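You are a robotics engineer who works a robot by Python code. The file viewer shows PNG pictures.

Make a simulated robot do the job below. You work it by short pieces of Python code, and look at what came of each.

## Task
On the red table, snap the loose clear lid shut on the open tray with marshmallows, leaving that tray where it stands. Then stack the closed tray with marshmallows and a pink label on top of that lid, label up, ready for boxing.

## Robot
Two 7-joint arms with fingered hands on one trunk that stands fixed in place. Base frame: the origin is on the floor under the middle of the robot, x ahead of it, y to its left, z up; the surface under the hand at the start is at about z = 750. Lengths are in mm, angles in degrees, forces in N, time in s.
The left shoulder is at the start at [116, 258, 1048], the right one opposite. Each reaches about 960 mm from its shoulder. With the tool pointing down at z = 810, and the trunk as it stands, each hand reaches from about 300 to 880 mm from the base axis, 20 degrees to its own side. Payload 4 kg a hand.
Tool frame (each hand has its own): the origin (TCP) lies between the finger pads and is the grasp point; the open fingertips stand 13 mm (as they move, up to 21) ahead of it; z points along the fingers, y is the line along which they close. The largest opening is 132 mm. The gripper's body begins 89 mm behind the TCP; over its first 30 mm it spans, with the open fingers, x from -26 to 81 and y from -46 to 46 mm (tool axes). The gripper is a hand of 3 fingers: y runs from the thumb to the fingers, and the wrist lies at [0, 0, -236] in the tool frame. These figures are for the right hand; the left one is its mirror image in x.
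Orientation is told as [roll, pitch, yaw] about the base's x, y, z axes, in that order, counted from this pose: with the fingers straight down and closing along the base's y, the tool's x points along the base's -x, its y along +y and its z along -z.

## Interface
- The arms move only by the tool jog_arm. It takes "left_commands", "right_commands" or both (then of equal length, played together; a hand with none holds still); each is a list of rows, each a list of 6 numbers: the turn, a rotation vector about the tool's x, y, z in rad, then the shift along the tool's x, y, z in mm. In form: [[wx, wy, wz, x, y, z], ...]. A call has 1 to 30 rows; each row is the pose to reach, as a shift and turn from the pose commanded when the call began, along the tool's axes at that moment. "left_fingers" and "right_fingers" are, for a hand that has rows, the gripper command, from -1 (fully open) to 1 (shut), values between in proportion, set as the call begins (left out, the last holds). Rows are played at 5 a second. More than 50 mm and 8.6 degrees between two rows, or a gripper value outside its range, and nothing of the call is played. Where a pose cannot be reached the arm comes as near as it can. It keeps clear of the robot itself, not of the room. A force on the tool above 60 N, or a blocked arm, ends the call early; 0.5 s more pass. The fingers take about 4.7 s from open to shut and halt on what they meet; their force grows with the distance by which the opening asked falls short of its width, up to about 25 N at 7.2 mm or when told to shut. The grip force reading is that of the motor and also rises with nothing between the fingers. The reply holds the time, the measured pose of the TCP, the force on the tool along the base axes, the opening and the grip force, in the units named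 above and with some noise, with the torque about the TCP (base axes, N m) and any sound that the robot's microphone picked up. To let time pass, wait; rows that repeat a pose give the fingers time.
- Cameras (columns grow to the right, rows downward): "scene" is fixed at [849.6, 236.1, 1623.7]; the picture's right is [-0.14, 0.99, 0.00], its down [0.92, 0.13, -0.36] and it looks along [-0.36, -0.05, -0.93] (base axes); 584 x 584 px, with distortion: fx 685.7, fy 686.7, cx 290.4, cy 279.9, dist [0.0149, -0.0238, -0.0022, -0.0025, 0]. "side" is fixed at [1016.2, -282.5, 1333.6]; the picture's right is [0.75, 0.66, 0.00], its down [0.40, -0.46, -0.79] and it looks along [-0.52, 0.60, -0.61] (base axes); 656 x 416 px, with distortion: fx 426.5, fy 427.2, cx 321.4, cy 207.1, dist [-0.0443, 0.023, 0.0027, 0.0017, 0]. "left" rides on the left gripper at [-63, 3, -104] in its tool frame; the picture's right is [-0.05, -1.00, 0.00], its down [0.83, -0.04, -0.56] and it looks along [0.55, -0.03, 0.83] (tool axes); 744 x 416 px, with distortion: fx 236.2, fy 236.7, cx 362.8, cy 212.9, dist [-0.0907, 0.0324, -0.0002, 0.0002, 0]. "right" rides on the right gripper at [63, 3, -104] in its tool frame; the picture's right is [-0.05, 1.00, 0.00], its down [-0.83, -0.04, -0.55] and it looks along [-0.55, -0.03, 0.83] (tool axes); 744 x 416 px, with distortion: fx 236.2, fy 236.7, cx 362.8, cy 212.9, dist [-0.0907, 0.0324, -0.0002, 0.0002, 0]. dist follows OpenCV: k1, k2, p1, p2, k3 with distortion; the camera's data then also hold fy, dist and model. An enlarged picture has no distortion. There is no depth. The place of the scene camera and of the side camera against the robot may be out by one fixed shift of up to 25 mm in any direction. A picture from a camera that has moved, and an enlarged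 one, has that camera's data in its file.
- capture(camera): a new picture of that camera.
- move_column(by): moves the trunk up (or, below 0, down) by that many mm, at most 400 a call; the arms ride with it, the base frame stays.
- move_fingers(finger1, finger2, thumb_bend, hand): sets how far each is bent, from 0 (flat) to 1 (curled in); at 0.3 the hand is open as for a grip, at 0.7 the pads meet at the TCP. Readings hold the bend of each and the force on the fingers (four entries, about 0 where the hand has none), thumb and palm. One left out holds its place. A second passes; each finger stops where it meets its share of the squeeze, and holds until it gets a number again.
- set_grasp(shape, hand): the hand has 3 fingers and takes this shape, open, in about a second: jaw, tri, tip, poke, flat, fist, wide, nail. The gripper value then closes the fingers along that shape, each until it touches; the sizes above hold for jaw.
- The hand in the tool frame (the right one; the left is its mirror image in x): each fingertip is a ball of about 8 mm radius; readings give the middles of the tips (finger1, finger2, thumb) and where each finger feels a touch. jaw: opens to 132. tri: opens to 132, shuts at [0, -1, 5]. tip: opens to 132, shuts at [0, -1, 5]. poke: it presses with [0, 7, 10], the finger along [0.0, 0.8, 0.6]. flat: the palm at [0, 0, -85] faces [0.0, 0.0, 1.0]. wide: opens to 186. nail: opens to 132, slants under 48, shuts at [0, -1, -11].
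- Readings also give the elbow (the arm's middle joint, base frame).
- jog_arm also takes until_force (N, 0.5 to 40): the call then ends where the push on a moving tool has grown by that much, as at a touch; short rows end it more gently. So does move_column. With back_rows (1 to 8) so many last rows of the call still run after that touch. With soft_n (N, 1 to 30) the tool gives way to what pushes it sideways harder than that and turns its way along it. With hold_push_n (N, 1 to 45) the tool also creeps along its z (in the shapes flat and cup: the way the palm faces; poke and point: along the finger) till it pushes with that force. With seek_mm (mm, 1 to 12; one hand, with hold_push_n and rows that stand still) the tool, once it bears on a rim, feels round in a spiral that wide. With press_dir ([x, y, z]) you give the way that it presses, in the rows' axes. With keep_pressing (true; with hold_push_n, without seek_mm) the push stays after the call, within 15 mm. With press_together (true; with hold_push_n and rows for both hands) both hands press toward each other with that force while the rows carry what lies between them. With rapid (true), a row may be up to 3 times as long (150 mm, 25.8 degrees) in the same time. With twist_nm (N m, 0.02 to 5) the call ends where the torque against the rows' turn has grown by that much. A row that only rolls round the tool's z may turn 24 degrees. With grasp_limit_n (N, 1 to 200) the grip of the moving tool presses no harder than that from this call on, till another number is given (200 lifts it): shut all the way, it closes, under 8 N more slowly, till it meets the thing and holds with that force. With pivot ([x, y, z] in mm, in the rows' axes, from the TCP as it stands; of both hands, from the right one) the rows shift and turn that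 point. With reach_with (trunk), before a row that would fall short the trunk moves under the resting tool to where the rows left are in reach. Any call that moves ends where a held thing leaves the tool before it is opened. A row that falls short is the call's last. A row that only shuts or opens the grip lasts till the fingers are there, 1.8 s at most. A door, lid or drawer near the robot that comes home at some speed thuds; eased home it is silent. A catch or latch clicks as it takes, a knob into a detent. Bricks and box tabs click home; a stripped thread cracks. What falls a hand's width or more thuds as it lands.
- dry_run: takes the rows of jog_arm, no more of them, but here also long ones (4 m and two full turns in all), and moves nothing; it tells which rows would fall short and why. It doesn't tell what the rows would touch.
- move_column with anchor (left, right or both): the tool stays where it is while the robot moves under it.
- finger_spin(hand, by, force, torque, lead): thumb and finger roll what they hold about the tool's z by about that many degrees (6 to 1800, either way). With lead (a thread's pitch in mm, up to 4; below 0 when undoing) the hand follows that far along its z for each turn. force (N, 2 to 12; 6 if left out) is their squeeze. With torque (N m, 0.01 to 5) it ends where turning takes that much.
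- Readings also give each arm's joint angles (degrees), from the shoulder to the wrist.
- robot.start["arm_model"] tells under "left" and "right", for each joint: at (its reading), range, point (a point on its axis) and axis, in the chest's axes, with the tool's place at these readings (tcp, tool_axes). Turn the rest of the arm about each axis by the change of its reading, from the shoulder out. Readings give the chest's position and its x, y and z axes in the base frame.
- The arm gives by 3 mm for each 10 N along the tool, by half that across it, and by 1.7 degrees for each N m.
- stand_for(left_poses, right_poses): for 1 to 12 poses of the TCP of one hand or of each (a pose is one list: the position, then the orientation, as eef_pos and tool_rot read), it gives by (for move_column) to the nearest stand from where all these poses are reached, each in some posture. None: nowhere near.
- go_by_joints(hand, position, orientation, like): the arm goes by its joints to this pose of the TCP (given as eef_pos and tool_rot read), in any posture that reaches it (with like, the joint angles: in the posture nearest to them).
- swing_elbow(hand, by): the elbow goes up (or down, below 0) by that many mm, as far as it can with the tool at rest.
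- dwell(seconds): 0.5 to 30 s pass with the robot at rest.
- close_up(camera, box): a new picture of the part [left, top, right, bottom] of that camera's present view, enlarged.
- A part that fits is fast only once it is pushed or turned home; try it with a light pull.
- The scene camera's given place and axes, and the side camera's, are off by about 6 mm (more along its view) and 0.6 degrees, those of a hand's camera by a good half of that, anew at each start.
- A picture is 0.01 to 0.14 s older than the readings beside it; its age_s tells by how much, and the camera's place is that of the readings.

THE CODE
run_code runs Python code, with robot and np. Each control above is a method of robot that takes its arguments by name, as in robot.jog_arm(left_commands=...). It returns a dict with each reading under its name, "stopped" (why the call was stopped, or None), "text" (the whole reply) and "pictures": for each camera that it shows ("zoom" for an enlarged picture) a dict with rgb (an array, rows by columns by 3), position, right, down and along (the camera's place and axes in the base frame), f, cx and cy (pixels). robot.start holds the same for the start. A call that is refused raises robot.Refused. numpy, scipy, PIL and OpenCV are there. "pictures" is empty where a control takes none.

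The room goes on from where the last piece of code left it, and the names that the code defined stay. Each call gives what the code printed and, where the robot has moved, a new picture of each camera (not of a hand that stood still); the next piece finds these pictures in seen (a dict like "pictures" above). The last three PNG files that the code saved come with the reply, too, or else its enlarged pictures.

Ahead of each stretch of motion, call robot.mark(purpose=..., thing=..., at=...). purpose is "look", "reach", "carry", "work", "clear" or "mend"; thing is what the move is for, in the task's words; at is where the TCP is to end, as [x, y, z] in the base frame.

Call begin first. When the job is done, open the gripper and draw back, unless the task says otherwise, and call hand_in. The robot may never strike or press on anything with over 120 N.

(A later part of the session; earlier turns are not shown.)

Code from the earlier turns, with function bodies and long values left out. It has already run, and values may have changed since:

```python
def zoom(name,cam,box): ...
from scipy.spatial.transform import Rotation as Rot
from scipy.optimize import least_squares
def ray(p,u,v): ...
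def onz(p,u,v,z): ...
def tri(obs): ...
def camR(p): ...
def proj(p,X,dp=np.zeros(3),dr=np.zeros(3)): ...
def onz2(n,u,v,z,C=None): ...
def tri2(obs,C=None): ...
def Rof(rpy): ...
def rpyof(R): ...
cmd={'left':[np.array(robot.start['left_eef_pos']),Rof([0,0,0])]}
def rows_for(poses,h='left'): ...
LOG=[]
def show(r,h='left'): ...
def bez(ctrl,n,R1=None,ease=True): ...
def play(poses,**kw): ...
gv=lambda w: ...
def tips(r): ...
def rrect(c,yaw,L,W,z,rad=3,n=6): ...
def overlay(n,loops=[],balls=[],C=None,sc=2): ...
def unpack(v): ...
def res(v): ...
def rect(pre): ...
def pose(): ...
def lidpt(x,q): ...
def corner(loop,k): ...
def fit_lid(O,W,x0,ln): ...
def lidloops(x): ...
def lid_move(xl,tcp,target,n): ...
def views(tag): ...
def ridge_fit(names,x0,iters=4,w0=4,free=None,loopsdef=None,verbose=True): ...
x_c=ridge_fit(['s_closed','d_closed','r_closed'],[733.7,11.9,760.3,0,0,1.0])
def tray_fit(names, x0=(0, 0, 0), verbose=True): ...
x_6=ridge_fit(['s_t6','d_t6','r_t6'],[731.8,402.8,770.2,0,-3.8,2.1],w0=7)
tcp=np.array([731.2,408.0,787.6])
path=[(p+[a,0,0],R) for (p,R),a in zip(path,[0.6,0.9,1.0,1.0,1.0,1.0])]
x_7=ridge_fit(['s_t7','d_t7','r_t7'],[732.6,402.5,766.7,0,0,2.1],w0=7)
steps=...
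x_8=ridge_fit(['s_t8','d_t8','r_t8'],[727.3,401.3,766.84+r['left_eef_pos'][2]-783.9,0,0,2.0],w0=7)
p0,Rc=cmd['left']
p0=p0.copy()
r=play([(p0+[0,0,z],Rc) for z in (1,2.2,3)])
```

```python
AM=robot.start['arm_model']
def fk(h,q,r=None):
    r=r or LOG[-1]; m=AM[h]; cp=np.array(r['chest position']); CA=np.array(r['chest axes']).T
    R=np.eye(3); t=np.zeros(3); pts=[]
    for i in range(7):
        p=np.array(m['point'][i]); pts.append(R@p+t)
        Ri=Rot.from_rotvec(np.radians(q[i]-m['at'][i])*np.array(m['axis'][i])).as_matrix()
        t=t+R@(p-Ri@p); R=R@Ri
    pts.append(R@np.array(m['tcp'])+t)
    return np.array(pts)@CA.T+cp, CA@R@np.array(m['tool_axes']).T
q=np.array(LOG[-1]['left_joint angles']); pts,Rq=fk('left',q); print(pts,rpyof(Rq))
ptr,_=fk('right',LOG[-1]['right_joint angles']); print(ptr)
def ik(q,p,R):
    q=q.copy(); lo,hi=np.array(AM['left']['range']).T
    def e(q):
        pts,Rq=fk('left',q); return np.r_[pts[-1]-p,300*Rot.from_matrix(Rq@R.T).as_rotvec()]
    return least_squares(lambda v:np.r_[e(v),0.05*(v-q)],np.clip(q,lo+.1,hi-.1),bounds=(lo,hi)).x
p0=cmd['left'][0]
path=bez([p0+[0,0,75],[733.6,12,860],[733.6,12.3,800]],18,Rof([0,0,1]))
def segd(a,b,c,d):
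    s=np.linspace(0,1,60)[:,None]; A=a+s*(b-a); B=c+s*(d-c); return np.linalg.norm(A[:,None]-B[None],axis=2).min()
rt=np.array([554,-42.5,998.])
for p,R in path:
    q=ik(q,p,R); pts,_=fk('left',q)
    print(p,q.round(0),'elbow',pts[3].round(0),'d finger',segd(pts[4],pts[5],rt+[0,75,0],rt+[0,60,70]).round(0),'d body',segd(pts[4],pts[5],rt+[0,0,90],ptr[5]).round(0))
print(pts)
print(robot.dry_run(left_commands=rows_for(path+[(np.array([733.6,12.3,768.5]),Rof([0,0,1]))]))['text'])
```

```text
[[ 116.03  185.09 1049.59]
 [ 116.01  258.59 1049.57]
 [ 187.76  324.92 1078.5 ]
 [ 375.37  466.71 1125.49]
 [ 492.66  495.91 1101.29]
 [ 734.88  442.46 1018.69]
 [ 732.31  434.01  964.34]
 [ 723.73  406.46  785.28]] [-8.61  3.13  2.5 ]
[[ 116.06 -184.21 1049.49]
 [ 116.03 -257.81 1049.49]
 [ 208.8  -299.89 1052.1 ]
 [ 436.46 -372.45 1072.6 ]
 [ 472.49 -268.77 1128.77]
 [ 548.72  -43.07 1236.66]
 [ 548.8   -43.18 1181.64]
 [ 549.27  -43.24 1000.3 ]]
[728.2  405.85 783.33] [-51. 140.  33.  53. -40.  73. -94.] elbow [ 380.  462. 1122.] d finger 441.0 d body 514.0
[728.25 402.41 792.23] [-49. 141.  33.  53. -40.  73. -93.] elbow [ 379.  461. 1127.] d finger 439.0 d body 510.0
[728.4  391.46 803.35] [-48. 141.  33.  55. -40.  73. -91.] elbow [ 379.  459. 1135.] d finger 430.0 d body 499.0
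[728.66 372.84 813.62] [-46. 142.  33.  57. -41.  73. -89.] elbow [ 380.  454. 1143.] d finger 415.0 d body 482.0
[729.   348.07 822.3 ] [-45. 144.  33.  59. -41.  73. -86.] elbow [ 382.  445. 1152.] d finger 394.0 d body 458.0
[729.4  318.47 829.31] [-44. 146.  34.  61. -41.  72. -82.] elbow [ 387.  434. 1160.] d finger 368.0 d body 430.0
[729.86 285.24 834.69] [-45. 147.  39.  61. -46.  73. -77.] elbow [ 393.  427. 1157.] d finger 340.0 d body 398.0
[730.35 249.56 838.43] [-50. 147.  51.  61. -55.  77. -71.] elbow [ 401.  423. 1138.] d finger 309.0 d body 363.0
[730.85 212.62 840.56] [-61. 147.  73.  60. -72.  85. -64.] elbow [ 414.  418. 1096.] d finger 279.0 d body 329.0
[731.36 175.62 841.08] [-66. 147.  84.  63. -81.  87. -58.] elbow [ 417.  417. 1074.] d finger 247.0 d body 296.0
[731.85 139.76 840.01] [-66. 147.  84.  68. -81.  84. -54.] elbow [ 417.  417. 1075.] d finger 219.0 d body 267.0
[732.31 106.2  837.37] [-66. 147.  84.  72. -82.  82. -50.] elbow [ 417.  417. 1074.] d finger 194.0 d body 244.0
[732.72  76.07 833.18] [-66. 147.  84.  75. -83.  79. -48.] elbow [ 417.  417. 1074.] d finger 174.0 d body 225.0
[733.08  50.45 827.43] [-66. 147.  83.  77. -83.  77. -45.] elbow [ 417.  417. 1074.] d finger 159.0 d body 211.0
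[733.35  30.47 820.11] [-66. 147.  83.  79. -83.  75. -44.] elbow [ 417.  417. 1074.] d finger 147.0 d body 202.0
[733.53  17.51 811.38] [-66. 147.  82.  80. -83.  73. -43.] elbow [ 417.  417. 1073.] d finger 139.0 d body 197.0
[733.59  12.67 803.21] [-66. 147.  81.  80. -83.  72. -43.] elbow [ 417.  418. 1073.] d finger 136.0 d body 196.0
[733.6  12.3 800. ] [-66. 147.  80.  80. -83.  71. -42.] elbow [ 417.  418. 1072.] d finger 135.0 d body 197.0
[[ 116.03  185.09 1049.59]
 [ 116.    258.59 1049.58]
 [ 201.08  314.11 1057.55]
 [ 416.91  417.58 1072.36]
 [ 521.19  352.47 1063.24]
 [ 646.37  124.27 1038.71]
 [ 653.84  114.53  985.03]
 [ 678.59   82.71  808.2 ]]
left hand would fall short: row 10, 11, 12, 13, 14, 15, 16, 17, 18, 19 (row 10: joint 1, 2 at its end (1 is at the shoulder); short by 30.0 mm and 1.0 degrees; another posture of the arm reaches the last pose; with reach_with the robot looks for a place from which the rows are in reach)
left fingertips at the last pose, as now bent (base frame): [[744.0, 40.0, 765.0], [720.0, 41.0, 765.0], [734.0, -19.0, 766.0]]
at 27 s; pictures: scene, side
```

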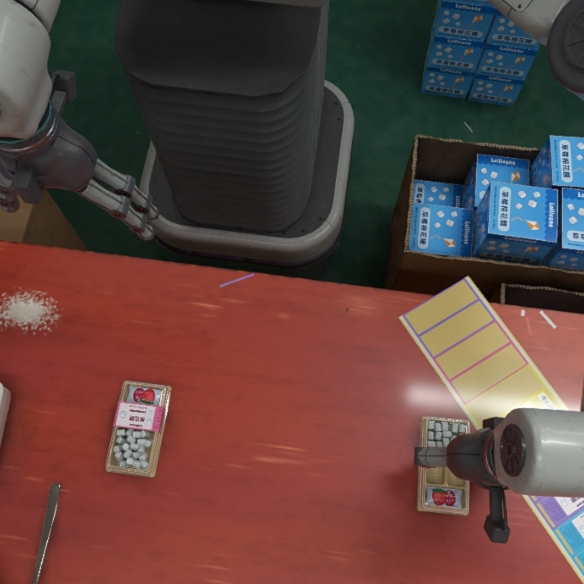

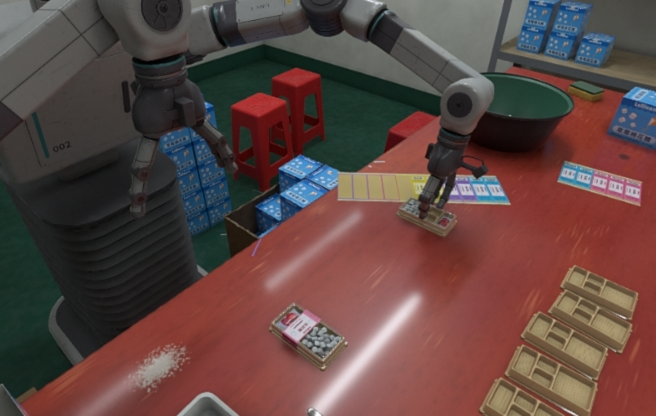

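```python
OFF=np.array([-4.8,0,4.5])
lo,hi=np.array(AM['left']['range']).T
def ikf(q,p,R,w=0.05):
    def e(v):
        pts,Rq=fk('left',v); return np.r_[pts[-1]-OFF-p,300*Rot.from_matrix(Rq@R.T).as_rotvec(),w*(v-q)]
    return least_squares(e,np.clip(q,lo+.1,hi-.1),bounds=(lo,hi)).x
def follow(q,p1,R1,n=15):
    pts,Ra=fk('left',q); pa=pts[-1]-OFF; w=Rot.from_matrix(Ra.T@R1).as_rotvec()
    for s in np.linspace(0,1,n+1)[1:]: q=ikf(q,pa+s*(np.array(p1)-pa),Ra@Rot.from_rotvec(w*s).as_matrix())
    return q
qs=np.array(robot.start['left_joint angles'])
q1=follow(qs,[564,320,807],Rof([0,0,0])); print('model',q1,'real',LOG[0]['left_joint angles'])
q2=follow(np.array(LOG[3]['left_joint angles']),[727,401,793],Rof([0,0,2])); print('model',q2,'real',LOG[4]['left_joint angles'])
qn=np.array(LOG[-1]['left_joint angles'])
def jl(qa,qb,n=21,pr=False):
    P=[];tl=[];E=[]
    for s in np.linspace(0,1,n):
        pts,R=fk('left',qa+s*(qb-qa)); P.append(pts[-1]-OFF); tl.append(np.degrees(np.arccos(-R[2,2]))); E.append(pts[3])
        if pr: print(P[-1].round(0),rpyof(R).round(0),'elbow',pts[3].round(0),'wrist',pts[5].round(0))
    P=np.array(P); d=P[-1]-P[0]; t=np.clip((P-P[0])@d/(d@d),0,1)
    return dict(L=np.linalg.norm(np.diff(P,axis=0),axis=1).sum().round(0),dev=np.linalg.norm(P-P[0]-t[:,None]*d,axis=1).max().round(0),zmin=P[:,2].min().round(0),zmax=P[:,2].max().round(0),tilt=np.nanmax(tl).round(0))
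for j1,j3 in [(80,-50),(100,-80),(120,-110)]:
    qT=ikf(np.array([j1,0,j3,50,-85,85,-45.]),np.array([733.6,12,770]),Rof([0,0,1])); pts,_=fk('left',qT)
    print('grasp',qT.round(0),(pts[-1]-OFF).round(0),'elbow',pts[3].round(0),'d finger',segd(pts[4],pts[5],rt+[0,75,0],rt+[0,60,70]).round(0),'d body',segd(pts[4],pts[5],rt+[0,0,90],ptr[5]).round(0))
for Fp in [(727,400,870),(600,380,870),(540,350,870),(480,330,870)]:
    qF=follow(qn,Fp,Rof([0,0,1])); print('F',Fp,qF.round(0))
    for Gp in [(733,12,860),(620,150,870),(560,220,870),(500,250,870)]:
        for j1,j3 in [(80,-55),(105,-85)]:
            qG=ikf(np.array([j1,30,j3,90,-85,85,-60.]),np.array(Gp,float),Rof([0,0,1]))
            print('    G',Gp,qG.round(0),jl(qF,qG))
```

```text
model [-17.06 134.17  16.38 104.48 -58.18  58.33 -64.27] real [-17.5, 132.7, 18.2, 104.7, -60.0, 59.6, -63.0]
model [-42.43 142.26  27.06  62.02 -45.94  67.01 -86.1 ] real [-43.2, 140.9, 29.9, 62.2, -48.8, 67.6, -84.9]
grasp [  97.    6.  -71.   45. -110.   94.  -52.] [734.  12. 770.] elbow [452. 264. 993.] d finger 124.0 d body 189.0
grasp [104.   7. -88.  45. -94.  88. -51.] [734.  12. 770.] elbow [ 456.  268. 1026.] d finger 127.0 d body 187.0
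grasp [ 112.    6. -105.   45.  -77.   82.  -51.] [734.  12. 770.] elbow [ 457.  265. 1058.] d finger 128.0 d body 184.0
F (727, 400, 870) [-37. 142.  30.  61. -48.  75. -87.]
    G (733, 12, 860) [ 105.    6.  -71.   45. -106.  101.  -52.] {'L': np.float64(1417.0), 'dev': np.float64(414.0), 'zmin': np.float64(631.0), 'zmax': np.float64(931.0), 'tilt': np.float64(35.0)}
    G (733, 12, 860) [113.   7. -89.  45. -88.  94. -51.] {'L': np.float64(1403.0), 'dev': np.float64(409.0), 'zmin': np.float64(634.0), 'zmax': np.float64(930.0), 'tilt': np.float64(39.0)}
    G (620, 150, 870) [  96.   36.  -64.   88. -101.  108.  -41.] {'L': np.float64(967.0), 'dev': np.float64(328.0), 'zmin': np.float64(750.0), 'zmax': np.float64(923.0), 'tilt': np.float64(24.0)}
    G (620, 150, 870) [113.  40. -87.  88. -87.  96. -40.] {'L': np.float64(975.0), 'dev': np.float64(328.0), 'zmin': np.float64(758.0), 'zmax': np.float64(931.0), 'tilt': np.float64(27.0)}
    G (560, 220, 870) [ 90.  51. -58. 103. -98. 109. -41.] {'L': np.float64(790.0), 'dev': np.float64(301.0), 'zmin': np.float64(794.0), 'zmax': np.float64(922.0), 'tilt': np.float64(18.0)}
    G (560, 220, 870) [112.  55. -85. 103. -87.  97. -40.] {'L': np.float64(823.0), 'dev': np.float64(311.0), 'zmin': np.float64(799.0), 'zmax': np.float64(935.0), 'tilt': np.float64(21.0)}
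    G (500, 250, 870) [ 86.  61. -54. 115. -93. 109. -39.] {'L': np.float64(681.0), 'dev': np.float64(268.0), 'zmin': np.float64(822.0), 'zmax': np.float64(920.0), 'tilt': np.float64(15.0)}
    G (500, 250, 870) [111.  66. -83. 115. -85.  98. -39.] {'L': np.float64(734.0), 'dev': np.float64(290.0), 'zmin': np.float64(823.0), 'zmax': np.float64(937.0), 'tilt': np.float64(17.0)}
F (600, 380, 870) [-16. 127.  23.  93. -60.  73. -72.]
    G (733, 12, 860) [ 105.    6.  -71.   45. -106.  101.  -52.] {'L': np.float64(954.0), 'dev': np.float64(220.0), 'zmin': np.float64(691.0), 'zmax': np.float64(886.0), 'tilt': np.float64(32.0)}
    G (733, 12, 860) [113.   7. -89.  45. -88.  94. -51.] {'L': np.float64(929.0), 'dev': np.float64(208.0), 'zmin': np.float64(693.0), 'zmax': np.float64(883.0), 'tilt': np.float64(37.0)}
    G (620, 150, 870) [  96.   36.  -64.   88. -101.  108.  -41.] {'L': np.float64(599.0), 'dev': np.float64(157.0), 'zmin': np.float64(783.0), 'zmax': np.float64(883.0), 'tilt': np.float64(20.0)}
    G (620, 150, 870) [113.  40. -87.  88. -87.  96. -40.] {'L': np.float64(585.0), 'dev': np.float64(150.0), 'zmin': np.float64(791.0), 'zmax': np.float64(884.0), 'tilt': np.float64(26.0)}
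    G (560, 220, 870) [ 90.  51. -58. 103. -98. 109. -41.] {'L': np.float64(464.0), 'dev': np.float64(142.0), 'zmin': np.float64(814.0), 'zmax': np.float64(883.0), 'tilt': np.float64(15.0)}
    G (560, 220, 870) [112.  55. -85. 103. -87.  97. -40.] {'L': np.float64(466.0), 'dev': np.float64(141.0), 'zmin': np.float64(819.0), 'zmax': np.float64(886.0), 'tilt': np.float64(19.0)}
    G (500, 250, 870) [ 86.  61. -54. 115. -93. 109. -39.] {'L': np.float64(387.0), 'dev': np.float64(135.0), 'zmin': np.float64(834.0), 'zmax': np.float64(883.0), 'tilt': np.float64(12.0)}
    G (500, 250, 870) [111.  66. -83. 115. -85.  98. -39.] {'L': np.float64(403.0), 'dev': np.float64(138.0), 'zmin': np.float64(836.0), 'zmax': np.float64(888.0), 'tilt': np.float64(15.0)}
F (540, 350, 870) [ -8. 122.  20. 107. -65.  73. -63.]
    G (733, 12, 860) [ 105.    6.  -71.   45. -106.  101.  -52.] {'L': np.float64(806.0), 'dev': np.float64(177.0), 'zmin': np.float64(724.0), 'zmax': np.float64(880.0), 'tilt': np.float64(31.0)}
    G (733, 12, 860) [113.   7. -89.  45. -88.  94. -51.] {'L': np.float64(776.0), 'dev': np.float64(166.0), 'zmin': np.float64(725.0), 'zmax': np.float64(877.0), 'tilt': np.float64(37.0)}
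    G (620, 150, 870) [  96.   36.  -64.   88. -101.  108.  -41.] {'L': np.float64(481.0), 'dev': np.float64(112.0), 'zmin': np.float64(801.0), 'zmax': np.float64(878.0), 'tilt': np.float64(19.0)}
    G (620, 150, 870) [113.  40. -87.  88. -87.  96. -40.] {'L': np.float64(461.0), 'dev': np.float64(103.0), 'zmin': np.float64(808.0), 'zmax': np.float64(878.0), 'tilt': np.float64(25.0)}
    G (560, 220, 870) [ 90.  51. -58. 103. -98. 109. -41.] {'L': np.float64(357.0), 'dev': np.float64(99.0), 'zmin': np.float64(826.0), 'zmax': np.float64(878.0), 'tilt': np.float64(13.0)}
    G (560, 220, 870) [112.  55. -85. 103. -87.  97. -40.] {'L': np.float64(351.0), 'dev': np.float64(96.0), 'zmin': np.float64(830.0), 'zmax': np.float64(879.0), 'tilt': np.float64(18.0)}
    G (500, 250, 870) [ 86.  61. -54. 115. -93. 109. -39.] {'L': np.float64(285.0), 'dev': np.float64(90.0), 'zmin': np.float64(842.0), 'zmax': np.float64(877.0), 'tilt': np.float64(10.0)}
    G (500, 250, 870) [111.  66. -83. 115. -85.  98. -39.] {'L': np.float64(292.0), 'dev': np.float64(91.0), 'zmin': np.float64(844.0), 'zmax': np.float64(880.0), 'tilt': np.float64(14.0)}
F (480, 330, 870) [  2. 116.  16. 119. -69.  76. -56.]
    G (733, 12, 860) [ 105.    6.  -71.   45. -106.  101.  -52.] {'L': np.float64(686.0), 'dev': np.float64(174.0), 'zmin': np.float64(756.0), 'zmax': np.float64(876.0), 'tilt': np.float64(30.0)}
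    G (733, 12, 860) [113.   7. -89.  45. -88.  94. -51.] {'L': np.float64(653.0), 'dev': np.float64(154.0), 'zmin': np.float64(755.0), 'zmax': np.float64(874.0), 'tilt': np.float64(36.0)}
    G (620, 150, 870) [  96.   36.  -64.   88. -101.  108.  -41.] {'L': np.float64(391.0), 'dev': np.float64(82.0), 'zmin': np.float64(818.0), 'zmax': np.float64(874.0), 'tilt': np.float64(18.0)}
    G (620, 150, 870) [113.  40. -87.  88. -87.  96. -40.] {'L': np.float64(366.0), 'dev': np.float64(69.0), 'zmin': np.float64(824.0), 'zmax': np.float64(873.0), 'tilt': np.float64(24.0)}
    G (560, 220, 870) [ 90.  51. -58. 103. -98. 109. -41.] {'L': np.float64(272.0), 'dev': np.float64(64.0), 'zmin': np.float64(837.0), 'zmax': np.float64(874.0), 'tilt': np.float64(12.0)}
    G (560, 220, 870) [112.  55. -85. 103. -87.  97. -40.] {'L': np.float64(260.0), 'dev': np.float64(57.0), 'zmin': np.float64(840.0), 'zmax': np.float64(874.0), 'tilt': np.float64(17.0)}
    G (500, 250, 870) [ 86.  61. -54. 115. -93. 109. -39.] {'L': np.float64(199.0), 'dev': np.float64(52.0), 'zmin': np.float64(849.0), 'zmax': np.float64(873.0), 'tilt': np.float64(9.0)}
    G (500, 250, 870) [111.  66. -83. 115. -85.  98. -39.] {'L': np.float64(198.0), 'dev': np.float64(51.0), 'zmin': np.float64(850.0), 'zmax': np.float64(874.0), 'tilt': np.float64(13.0)}
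at 27 s; pictures: none, as the robot has not moved
```

```python
p0,Rc=cmd['left']; p0=p0.copy()
robot.mark(purpose='work',thing='clear lid',at=[729,406.5,777])
r=play([(p0+[0.5,0.5,-z],Rc) for z in (1,2,3,3.8,4.6,5.4,6.2)],until_force=3)
robot.mark(purpose='clear',thing='clear lid',at=[545,340,890])
p0,Rc=cmd['left']; p0=p0.copy()
path=[(p0,Rc)]+bez([p0+[0,0,75],[660,385,890],[545,340,890]],11,Rof([0,0,1]))
r=play(path,left_fingers=gv(78))
views('t10')
x_10=ridge_fit(['s_t10','d_t10'],x_8+[0.6,0.5,0,0,0,0],w0=6); t10=tray_fit(['s_t10','d_t10'],(-0.5,-0.5,0))
for n in ['r_t10','s_t10','d_t10']: overlay(n,lidloops(x_10)[:0])
```

```text
t 29.1 stopped: stopped in row 7 (left hand): the force on the tool changed by as much as was asked; the commanded pose now lies on the row's line, as far along as the tool got
   left_eef_pos: [728.2, 407.8, 778.2]
   left_tool_rot: [-8.7, 3.4, 2.4]
   left_force: [-1.1, 0.7, 1.9]
   left_torque: [-0.03, -0.01, 0.04]
   left_grip_width: 43.1
   left_grasp_force: 7.5
   left_shape: jaw
   left_bend: [0.58, 0.58, 0.57]
   left_finger forces: [3.4, 3.3, 0.0, 0.0, 7.5, 0.0]
   left_fingertips: [[-12.4, 27.9, 5.1], [11.8, 28.4, 5.2], [-0.8, -32.0, 3.7]]
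   left_touch: [[-10.9, 22.2, 6.3], [12.1, 23.3, 5.9], [-2.3, -33.5, 13.9]]
   left_joint angles: [-49.7, 139.5, 32.8, 54.6, -40.2, 71.7, -93.0]
   left_elbow: [376.9, 465.7, 1124.7]
   left joints allow a turn about the tool's z of: [80.0, -270.0]
   chest position: [82.8, 1.9, 1061.1]
   stopped in row 7 (left hand): the force on the tool changed by as much as was asked; the commanded pose now lies on the row's line, as far along as the tool got
t 32.9 stopped: None
   left_eef_pos: [544.1, 338.7, 888.4]
   left_tool_rot: [-0.2, 0.0, 1.2]
   left_force: [0.4, -0.8, -0.3]
   left_torque: [-0.02, -0.01, 0.04]
   left_grip_width: 76.4
   left_grasp_force: 0.0
   left_shape: jaw
   left_bend: [0.47, 0.47, 0.47]
   left_finger forces: [0.0, 0.2, 0.0, 0.0, 0.0, 0.0]
   left_fingertips: [[-10.9, 45.5, 4.8], [12.3, 46.6, 4.8], [0.7, -47.7, 4.3]]
   left_joint angles: [-8.1, 123.8, 22.0, 106.1, -62.8, 74.1, -62.4]
   left_elbow: [229.3, 533.8, 1212.8]
   left joints allow a turn about the tool's z of: [110.0, -250.0]
   chest position: [82.0, 1.0, 1062.8]
fit [726.89 400.11 761.51  -1.09  -0.17   2.34] [158, 95] med 0.33
tray shift [-0.51 -3.52  0.16] -> pose [726.59 397.98   2.26] rms 0.16
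at 33 s; pictures: scene, left, side, o_r_t10.png, o_s_t10.png, o_d_t10.png
```

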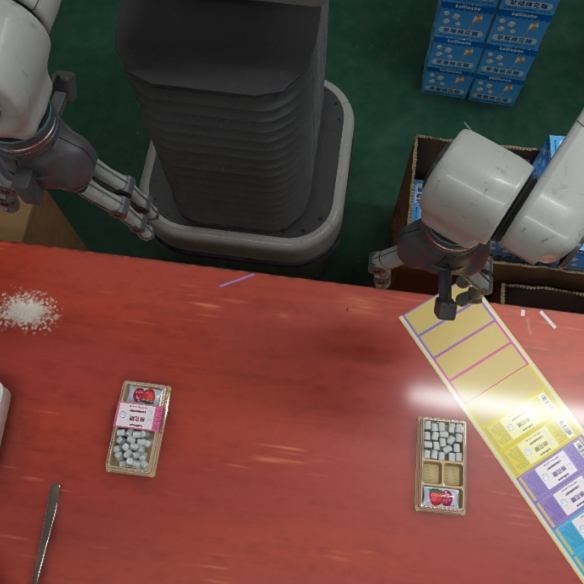

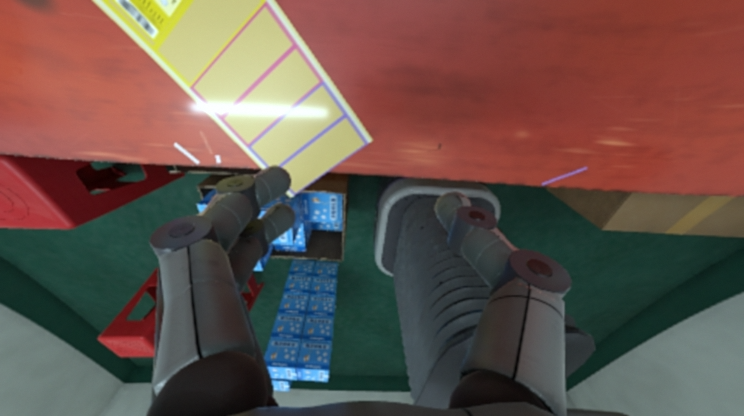

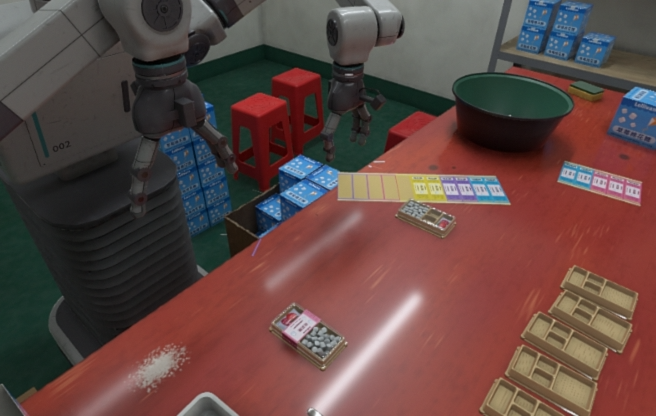

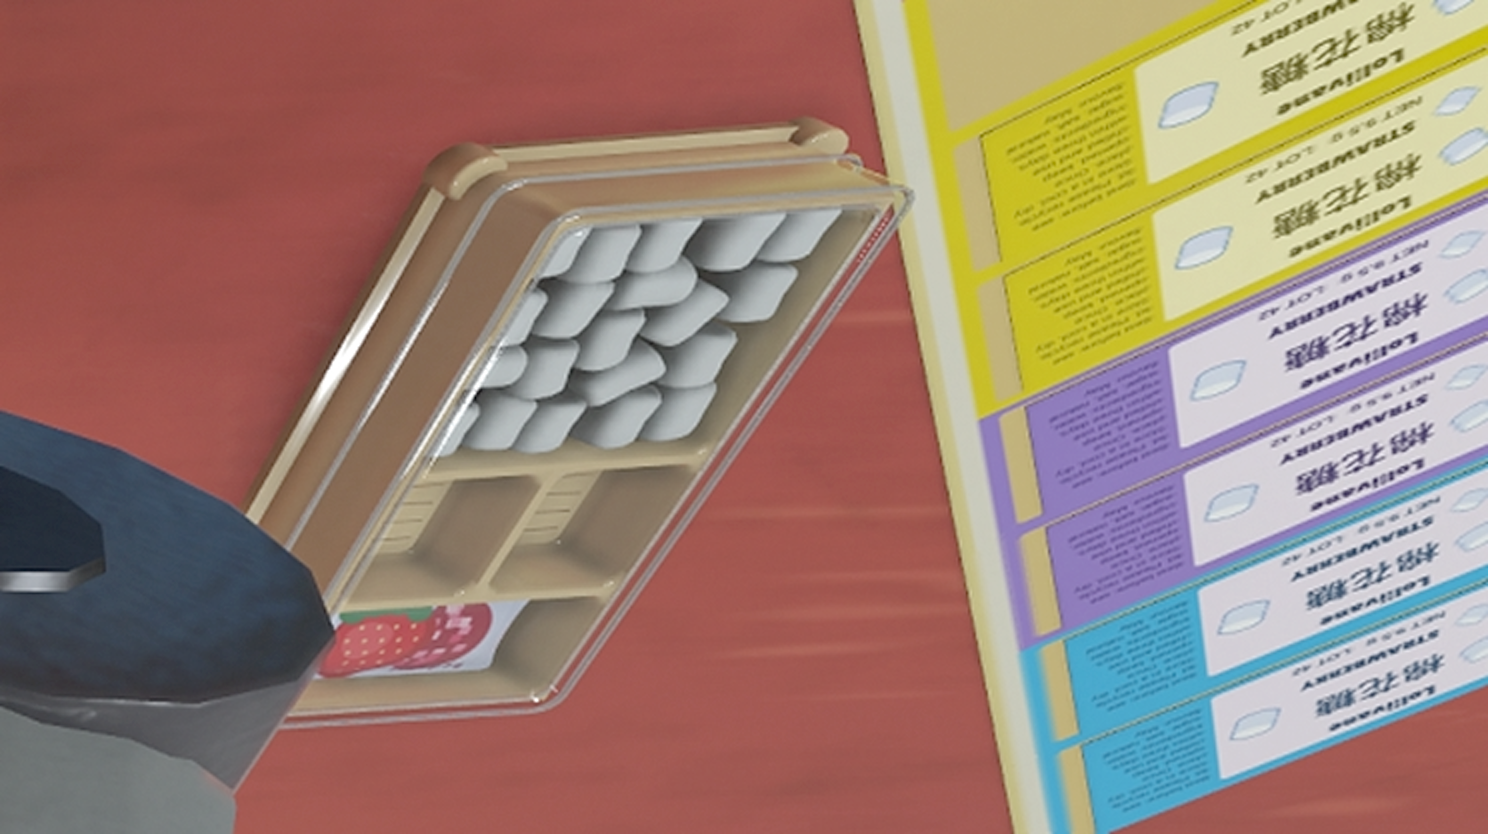

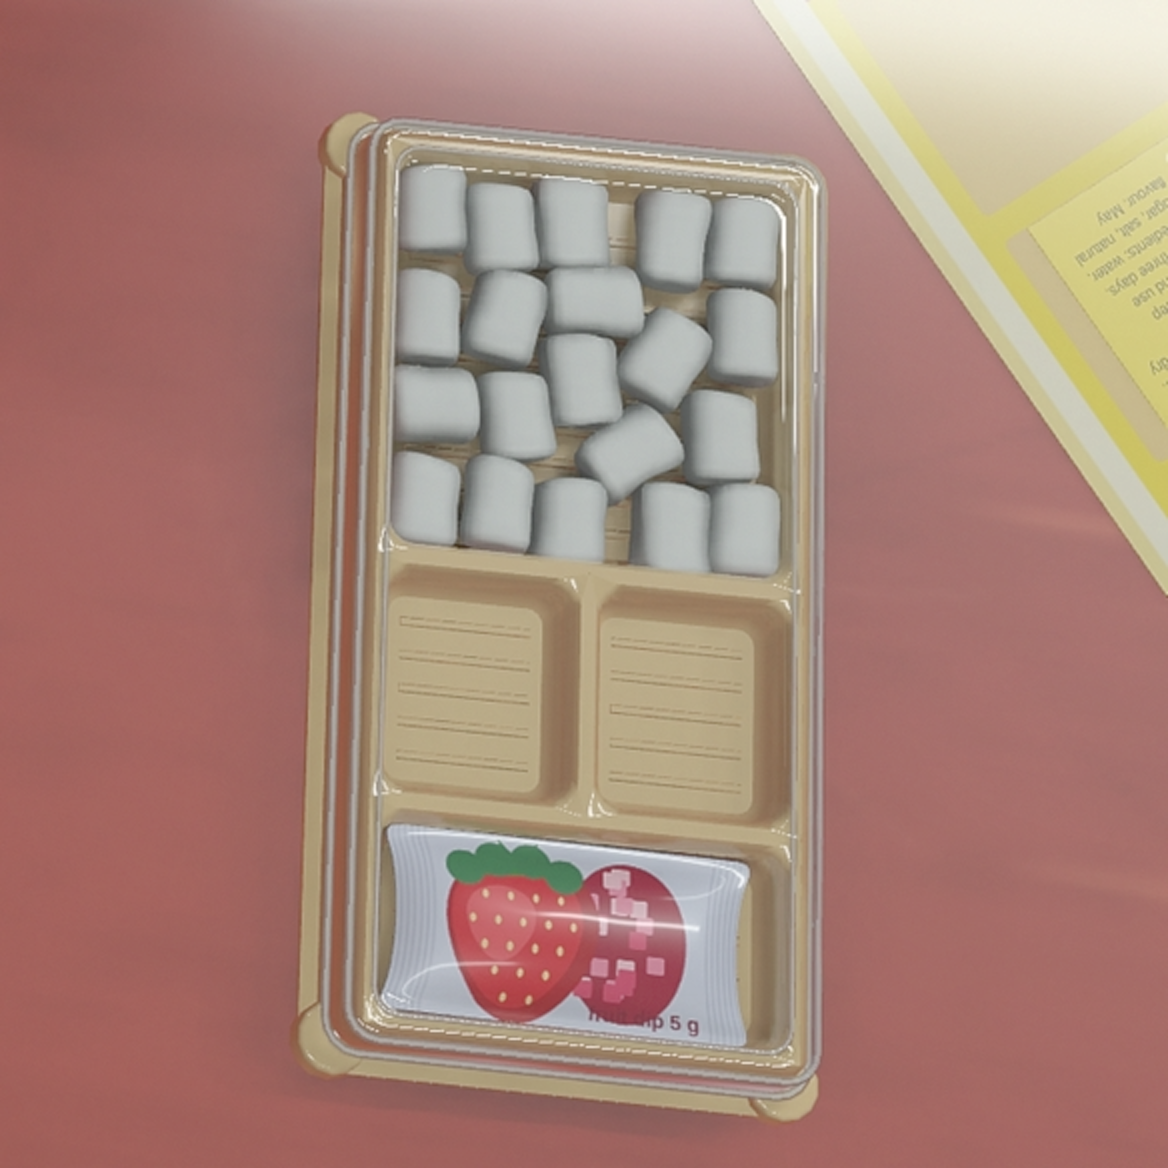

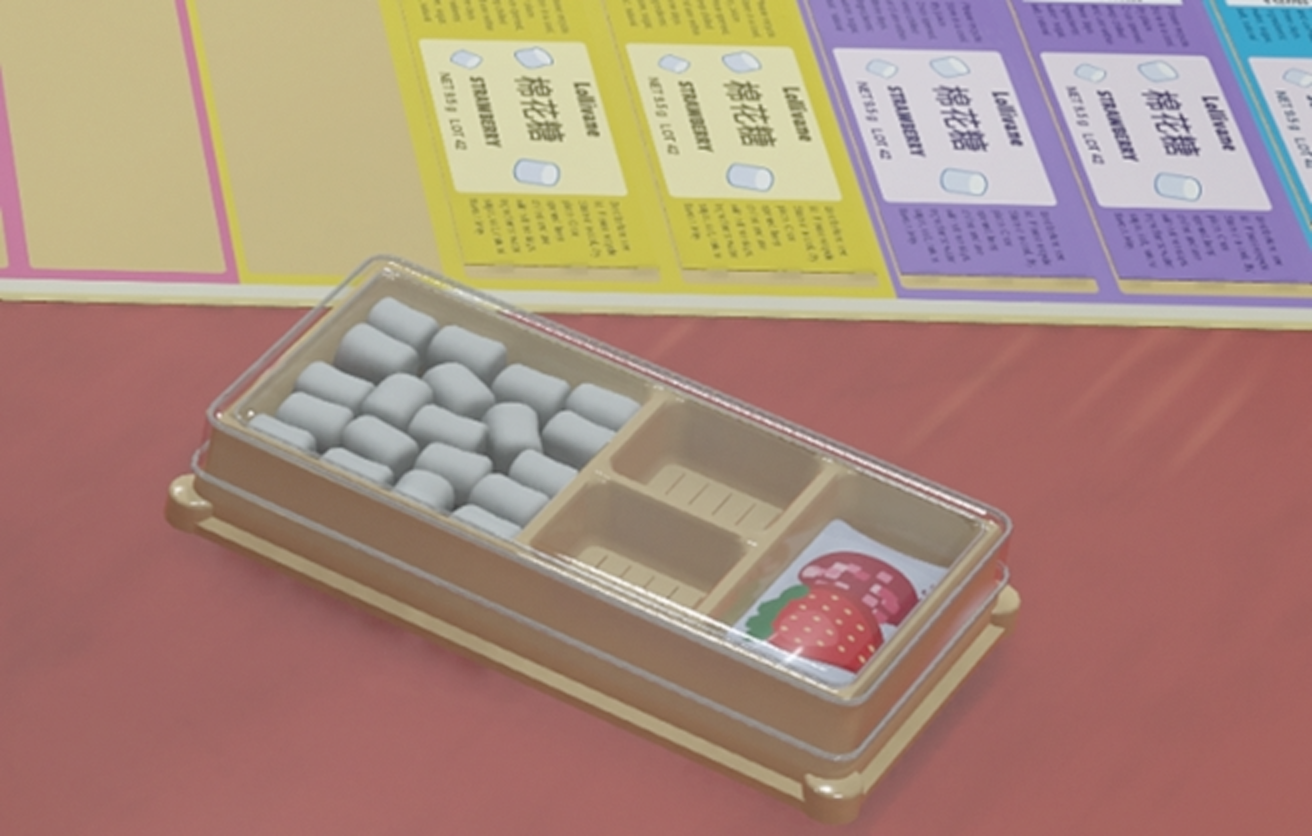

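```python
x_10=ridge_fit(['s_t10','d_t10','r_t10'],[726.7,397.8,760.4,0,0,2.25],w0=3)
qF=np.array(LOG[-1]['left_joint angles'])
G=np.array([570,200,890.])
qG=ikf(np.array([100,45,-75,100,-88,98,-40.]),G,Rof([0,0,1])); print(qG); info=jl(qF,qG,n=11,pr=True); print(info)
qT=follow(qG,[733.6,12,770],Rof([0,0,1])); qS=follow(qT,[727,398,800],Rof([0,0,2])); print(qT,qS)
assert info['zmin']>835 and info['dev']<150
robot.mark(purpose='reach',thing='closed tray with marshmallows and a pink label',at=[733.6,12,769])
try:
    r=robot.go_by_joints(hand='left',position=list(G),orientation=[0,0,1],like=[float(a) for a in qG]); LOG.append(r); show(r)
    cmd['left']=[G.copy(),Rof([0,0,1])]
except robot.Refused as e: print('refused',e)
```

```text
fit [726.65 397.57 760.2   -0.58  -0.03   2.21] [224, 165, 159] med 0.51
[104.9   49.97 -73.96 100.09 -90.04 103.41 -39.22]
[543. 338. 888.] [-0. -0.  1.] elbow [ 231.  533. 1216.] wrist [ 538.  338. 1129.]
[534. 394. 898.] [-2. -2. 10.] elbow [ 187.  559. 1195.] wrist [ 521.  401. 1139.]
[521. 429. 895.] [-5. -1. 18.] elbow [ 155.  578. 1161.] wrist [ 504.  448. 1135.]
[512. 442. 882.] [-9.  0. 23.] elbow [ 138.  591. 1120.] wrist [ 494.  477. 1120.]
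[511. 433. 865.] [-13.   3.  24.] elbow [ 139.  597. 1076.] wrist [ 495.  485. 1100.]
[517. 407. 851.] [-15.   5.  24.] elbow [ 156.  596. 1037.] wrist [ 506.  473. 1082.]
[529. 368. 843.] [-17.   7.  20.] elbow [ 187.  588. 1008.] wrist [ 525.  442. 1072.]
[542. 322. 845.] [-16.   7.  16.] elbow [228. 574. 992.] wrist [ 546.  395. 1074.]
[554. 275. 854.] [-14.   6.  11.] elbow [274. 554. 993.] wrist [ 562.  335. 1087.]
[563. 233. 870.] [-8.  4.  6.] elbow [ 319.  528. 1011.] wrist [ 569.  268. 1108.]
[570. 200. 890.] [-0.  0.  1.] elbow [ 357.  498. 1044.] wrist [ 565.  200. 1131.]
{'L': np.float64(389.0), 'dev': np.float64(109.0), 'zmin': np.float64(843.0), 'zmax': np.float64(898.0), 'tilt': np.float64(18.0)}
[ 101.38    6.61  -81.11   44.73 -100.75   90.52  -51.49] [101.36  48.86 -78.39  59.07 -97.24  92.81 -78.45]
t 37.9 stopped: None
   left_eef_pos: [569.3, 200.7, 891.6]
   left_tool_rot: [-0.3, 0.1, 1.0]
   left_force: [0.4, 0.6, 0.8]
   left_torque: [-0.05, 0.0, 0.02]
   left_grip_width: 76.4
   left_grasp_force: 0.0
   left_shape: jaw
   left_bend: [0.47, 0.47, 0.47]
   left_finger forces: [0.0, 0.1, 0.0, 0.1, 0.0, 0.0]
   left_fingertips: [[-10.9, 45.5, 4.8], [12.3, 46.6, 4.8], [0.7, -47.7, 4.3]]
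   left_joint angles: [107.4, 50.5, -76.9, 100.4, -88.7, 101.7, -39.1]
   left_elbow: [357.0, 503.1, 1052.0]
   chest position: [82.4, 0.7, 1062.6]
at 38 s; pictures: scene, left, side
```

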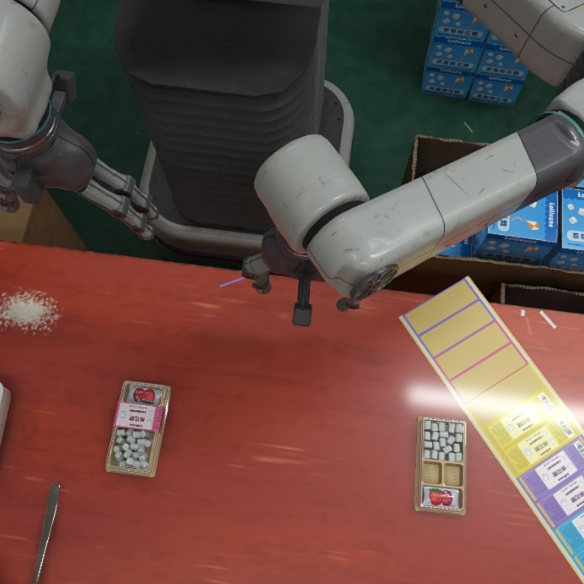

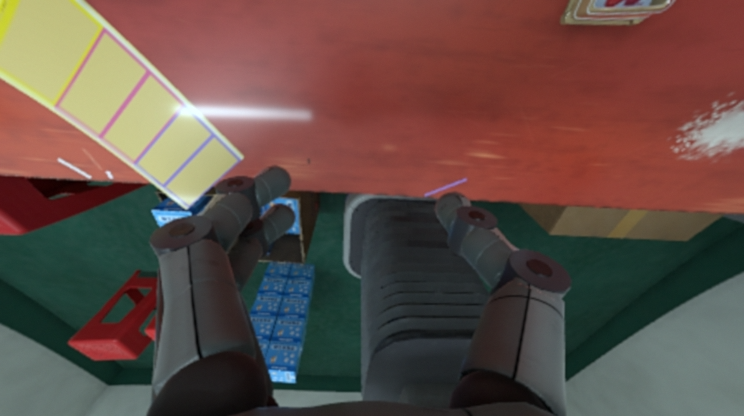

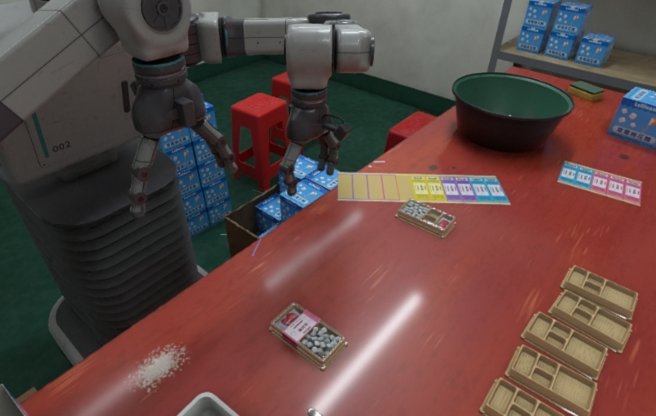

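```python
Rk=Rof([0,0,1.0])
path=bez([[680,150,880],[733.6,12.5,860],[733.6,12.5,798]],12,Rk)
d=robot.dry_run(left_commands=rows_for(path+[(np.array([733.6,12.5,768]),Rk),(np.array([733.6,12.5,815]),Rk)]+[(np.array([730,y,820]),Rk) for y in range(50,400,45)]+[(np.array([727,398,790]),Rof([0,0,2.2]))]))['text']; print(d)
if d.startswith('every row'):
    robot.mark(purpose='reach',thing='closed tray with marshmallows and a pink label',at=[733.6,12.5,768.5])
    r=play(path)
    p,R=pose(); print(p,rpyof(R))
    zoom('l_c1','left',[190,50,540,270]); zoom('d_c1','side',[235,265,385,372]); zoom('r_c1','right',[320,170,490,275])
    T=tips(r)
    for n in ['l_c1','d_c1','r_c1']: overlay(n,lidloops(x_c),T)
```

```text
every row is in reach
left fingertips at the last pose, as now bent (base frame): [[737.0, 444.0, 785.0], [713.0, 444.0, 785.0], [729.0, 350.0, 786.0]]
t 41.4 stopped: None
   left_eef_pos: [731.2, 11.9, 799.1]
   left_tool_rot: [-0.2, 0.2, 1.0]
   left_force: [0.7, -0.8, -0.2]
   left_torque: [-0.01, 0.0, -0.02]
   left_grip_width: 76.4
   left_grasp_force: 0.0
   left_shape: jaw
   left_bend: [0.47, 0.47, 0.47]
   left_finger forces: [0.0, 0.1, 0.0, 0.0, 0.0, 0.0]
   left_fingertips: [[-10.9, 45.5, 4.8], [12.3, 46.6, 4.8], [0.7, -47.7, 4.3]]
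   left_joint angles: [104.4, 7.4, -82.5, 46.4, -97.9, 91.9, -50.4]
   left_elbow: [457.2, 271.2, 1031.3]
   left joints allow a turn about the tool's z of: [120.0, -220.0]
   chest position: [84.4, 0.5, 1061.1]
[731.26  11.89 796.73] [-0.15  0.11  0.94]
l_c1 {'position': array([794.4,  16.2, 900.6]), 'right': array([ 0.07, -1.  ,  0.  ]), 'down': array([-0.83, -0.06,  0.56]), 'along': array([-0.56, -0.04, -0.83]), 'f': 422.8, 'cx': 367.8, 'cy': 309.8, 'age_s': 0.042, 'rgb': (417, 744, 3)}
d_c1 {'position': array([1016.2, -282.5, 1333.6]), 'right': array([0.75, 0.66, 0.  ]), 'down': array([ 0.4 , -0.46, -0.79]), 'along': array([-0.52,  0.6 , -0.61]), 'f': 1656.1, 'cx': 373.3, 'cy': -224.6, 'age_s': 0.02, 'rgb': (418, 656, 3)}
r_c1 {'position': array([ 490.4,  -40.1, 1100.9]), 'right': array([ 0.05,  1.  , -0.  ]), 'down': array([ 0.83, -0.04,  0.55]), 'along': array([ 0.55, -0.03, -0.83]), 'f': 913.8, 'cx': 201.9, 'cy': 169.9, 'age_s': 0.026, 'rgb': (417, 744, 3)}
at 41 s; pictures: scene, left, side, o_l_c1.png, o_d_c1.png, o_r_c1.png
```

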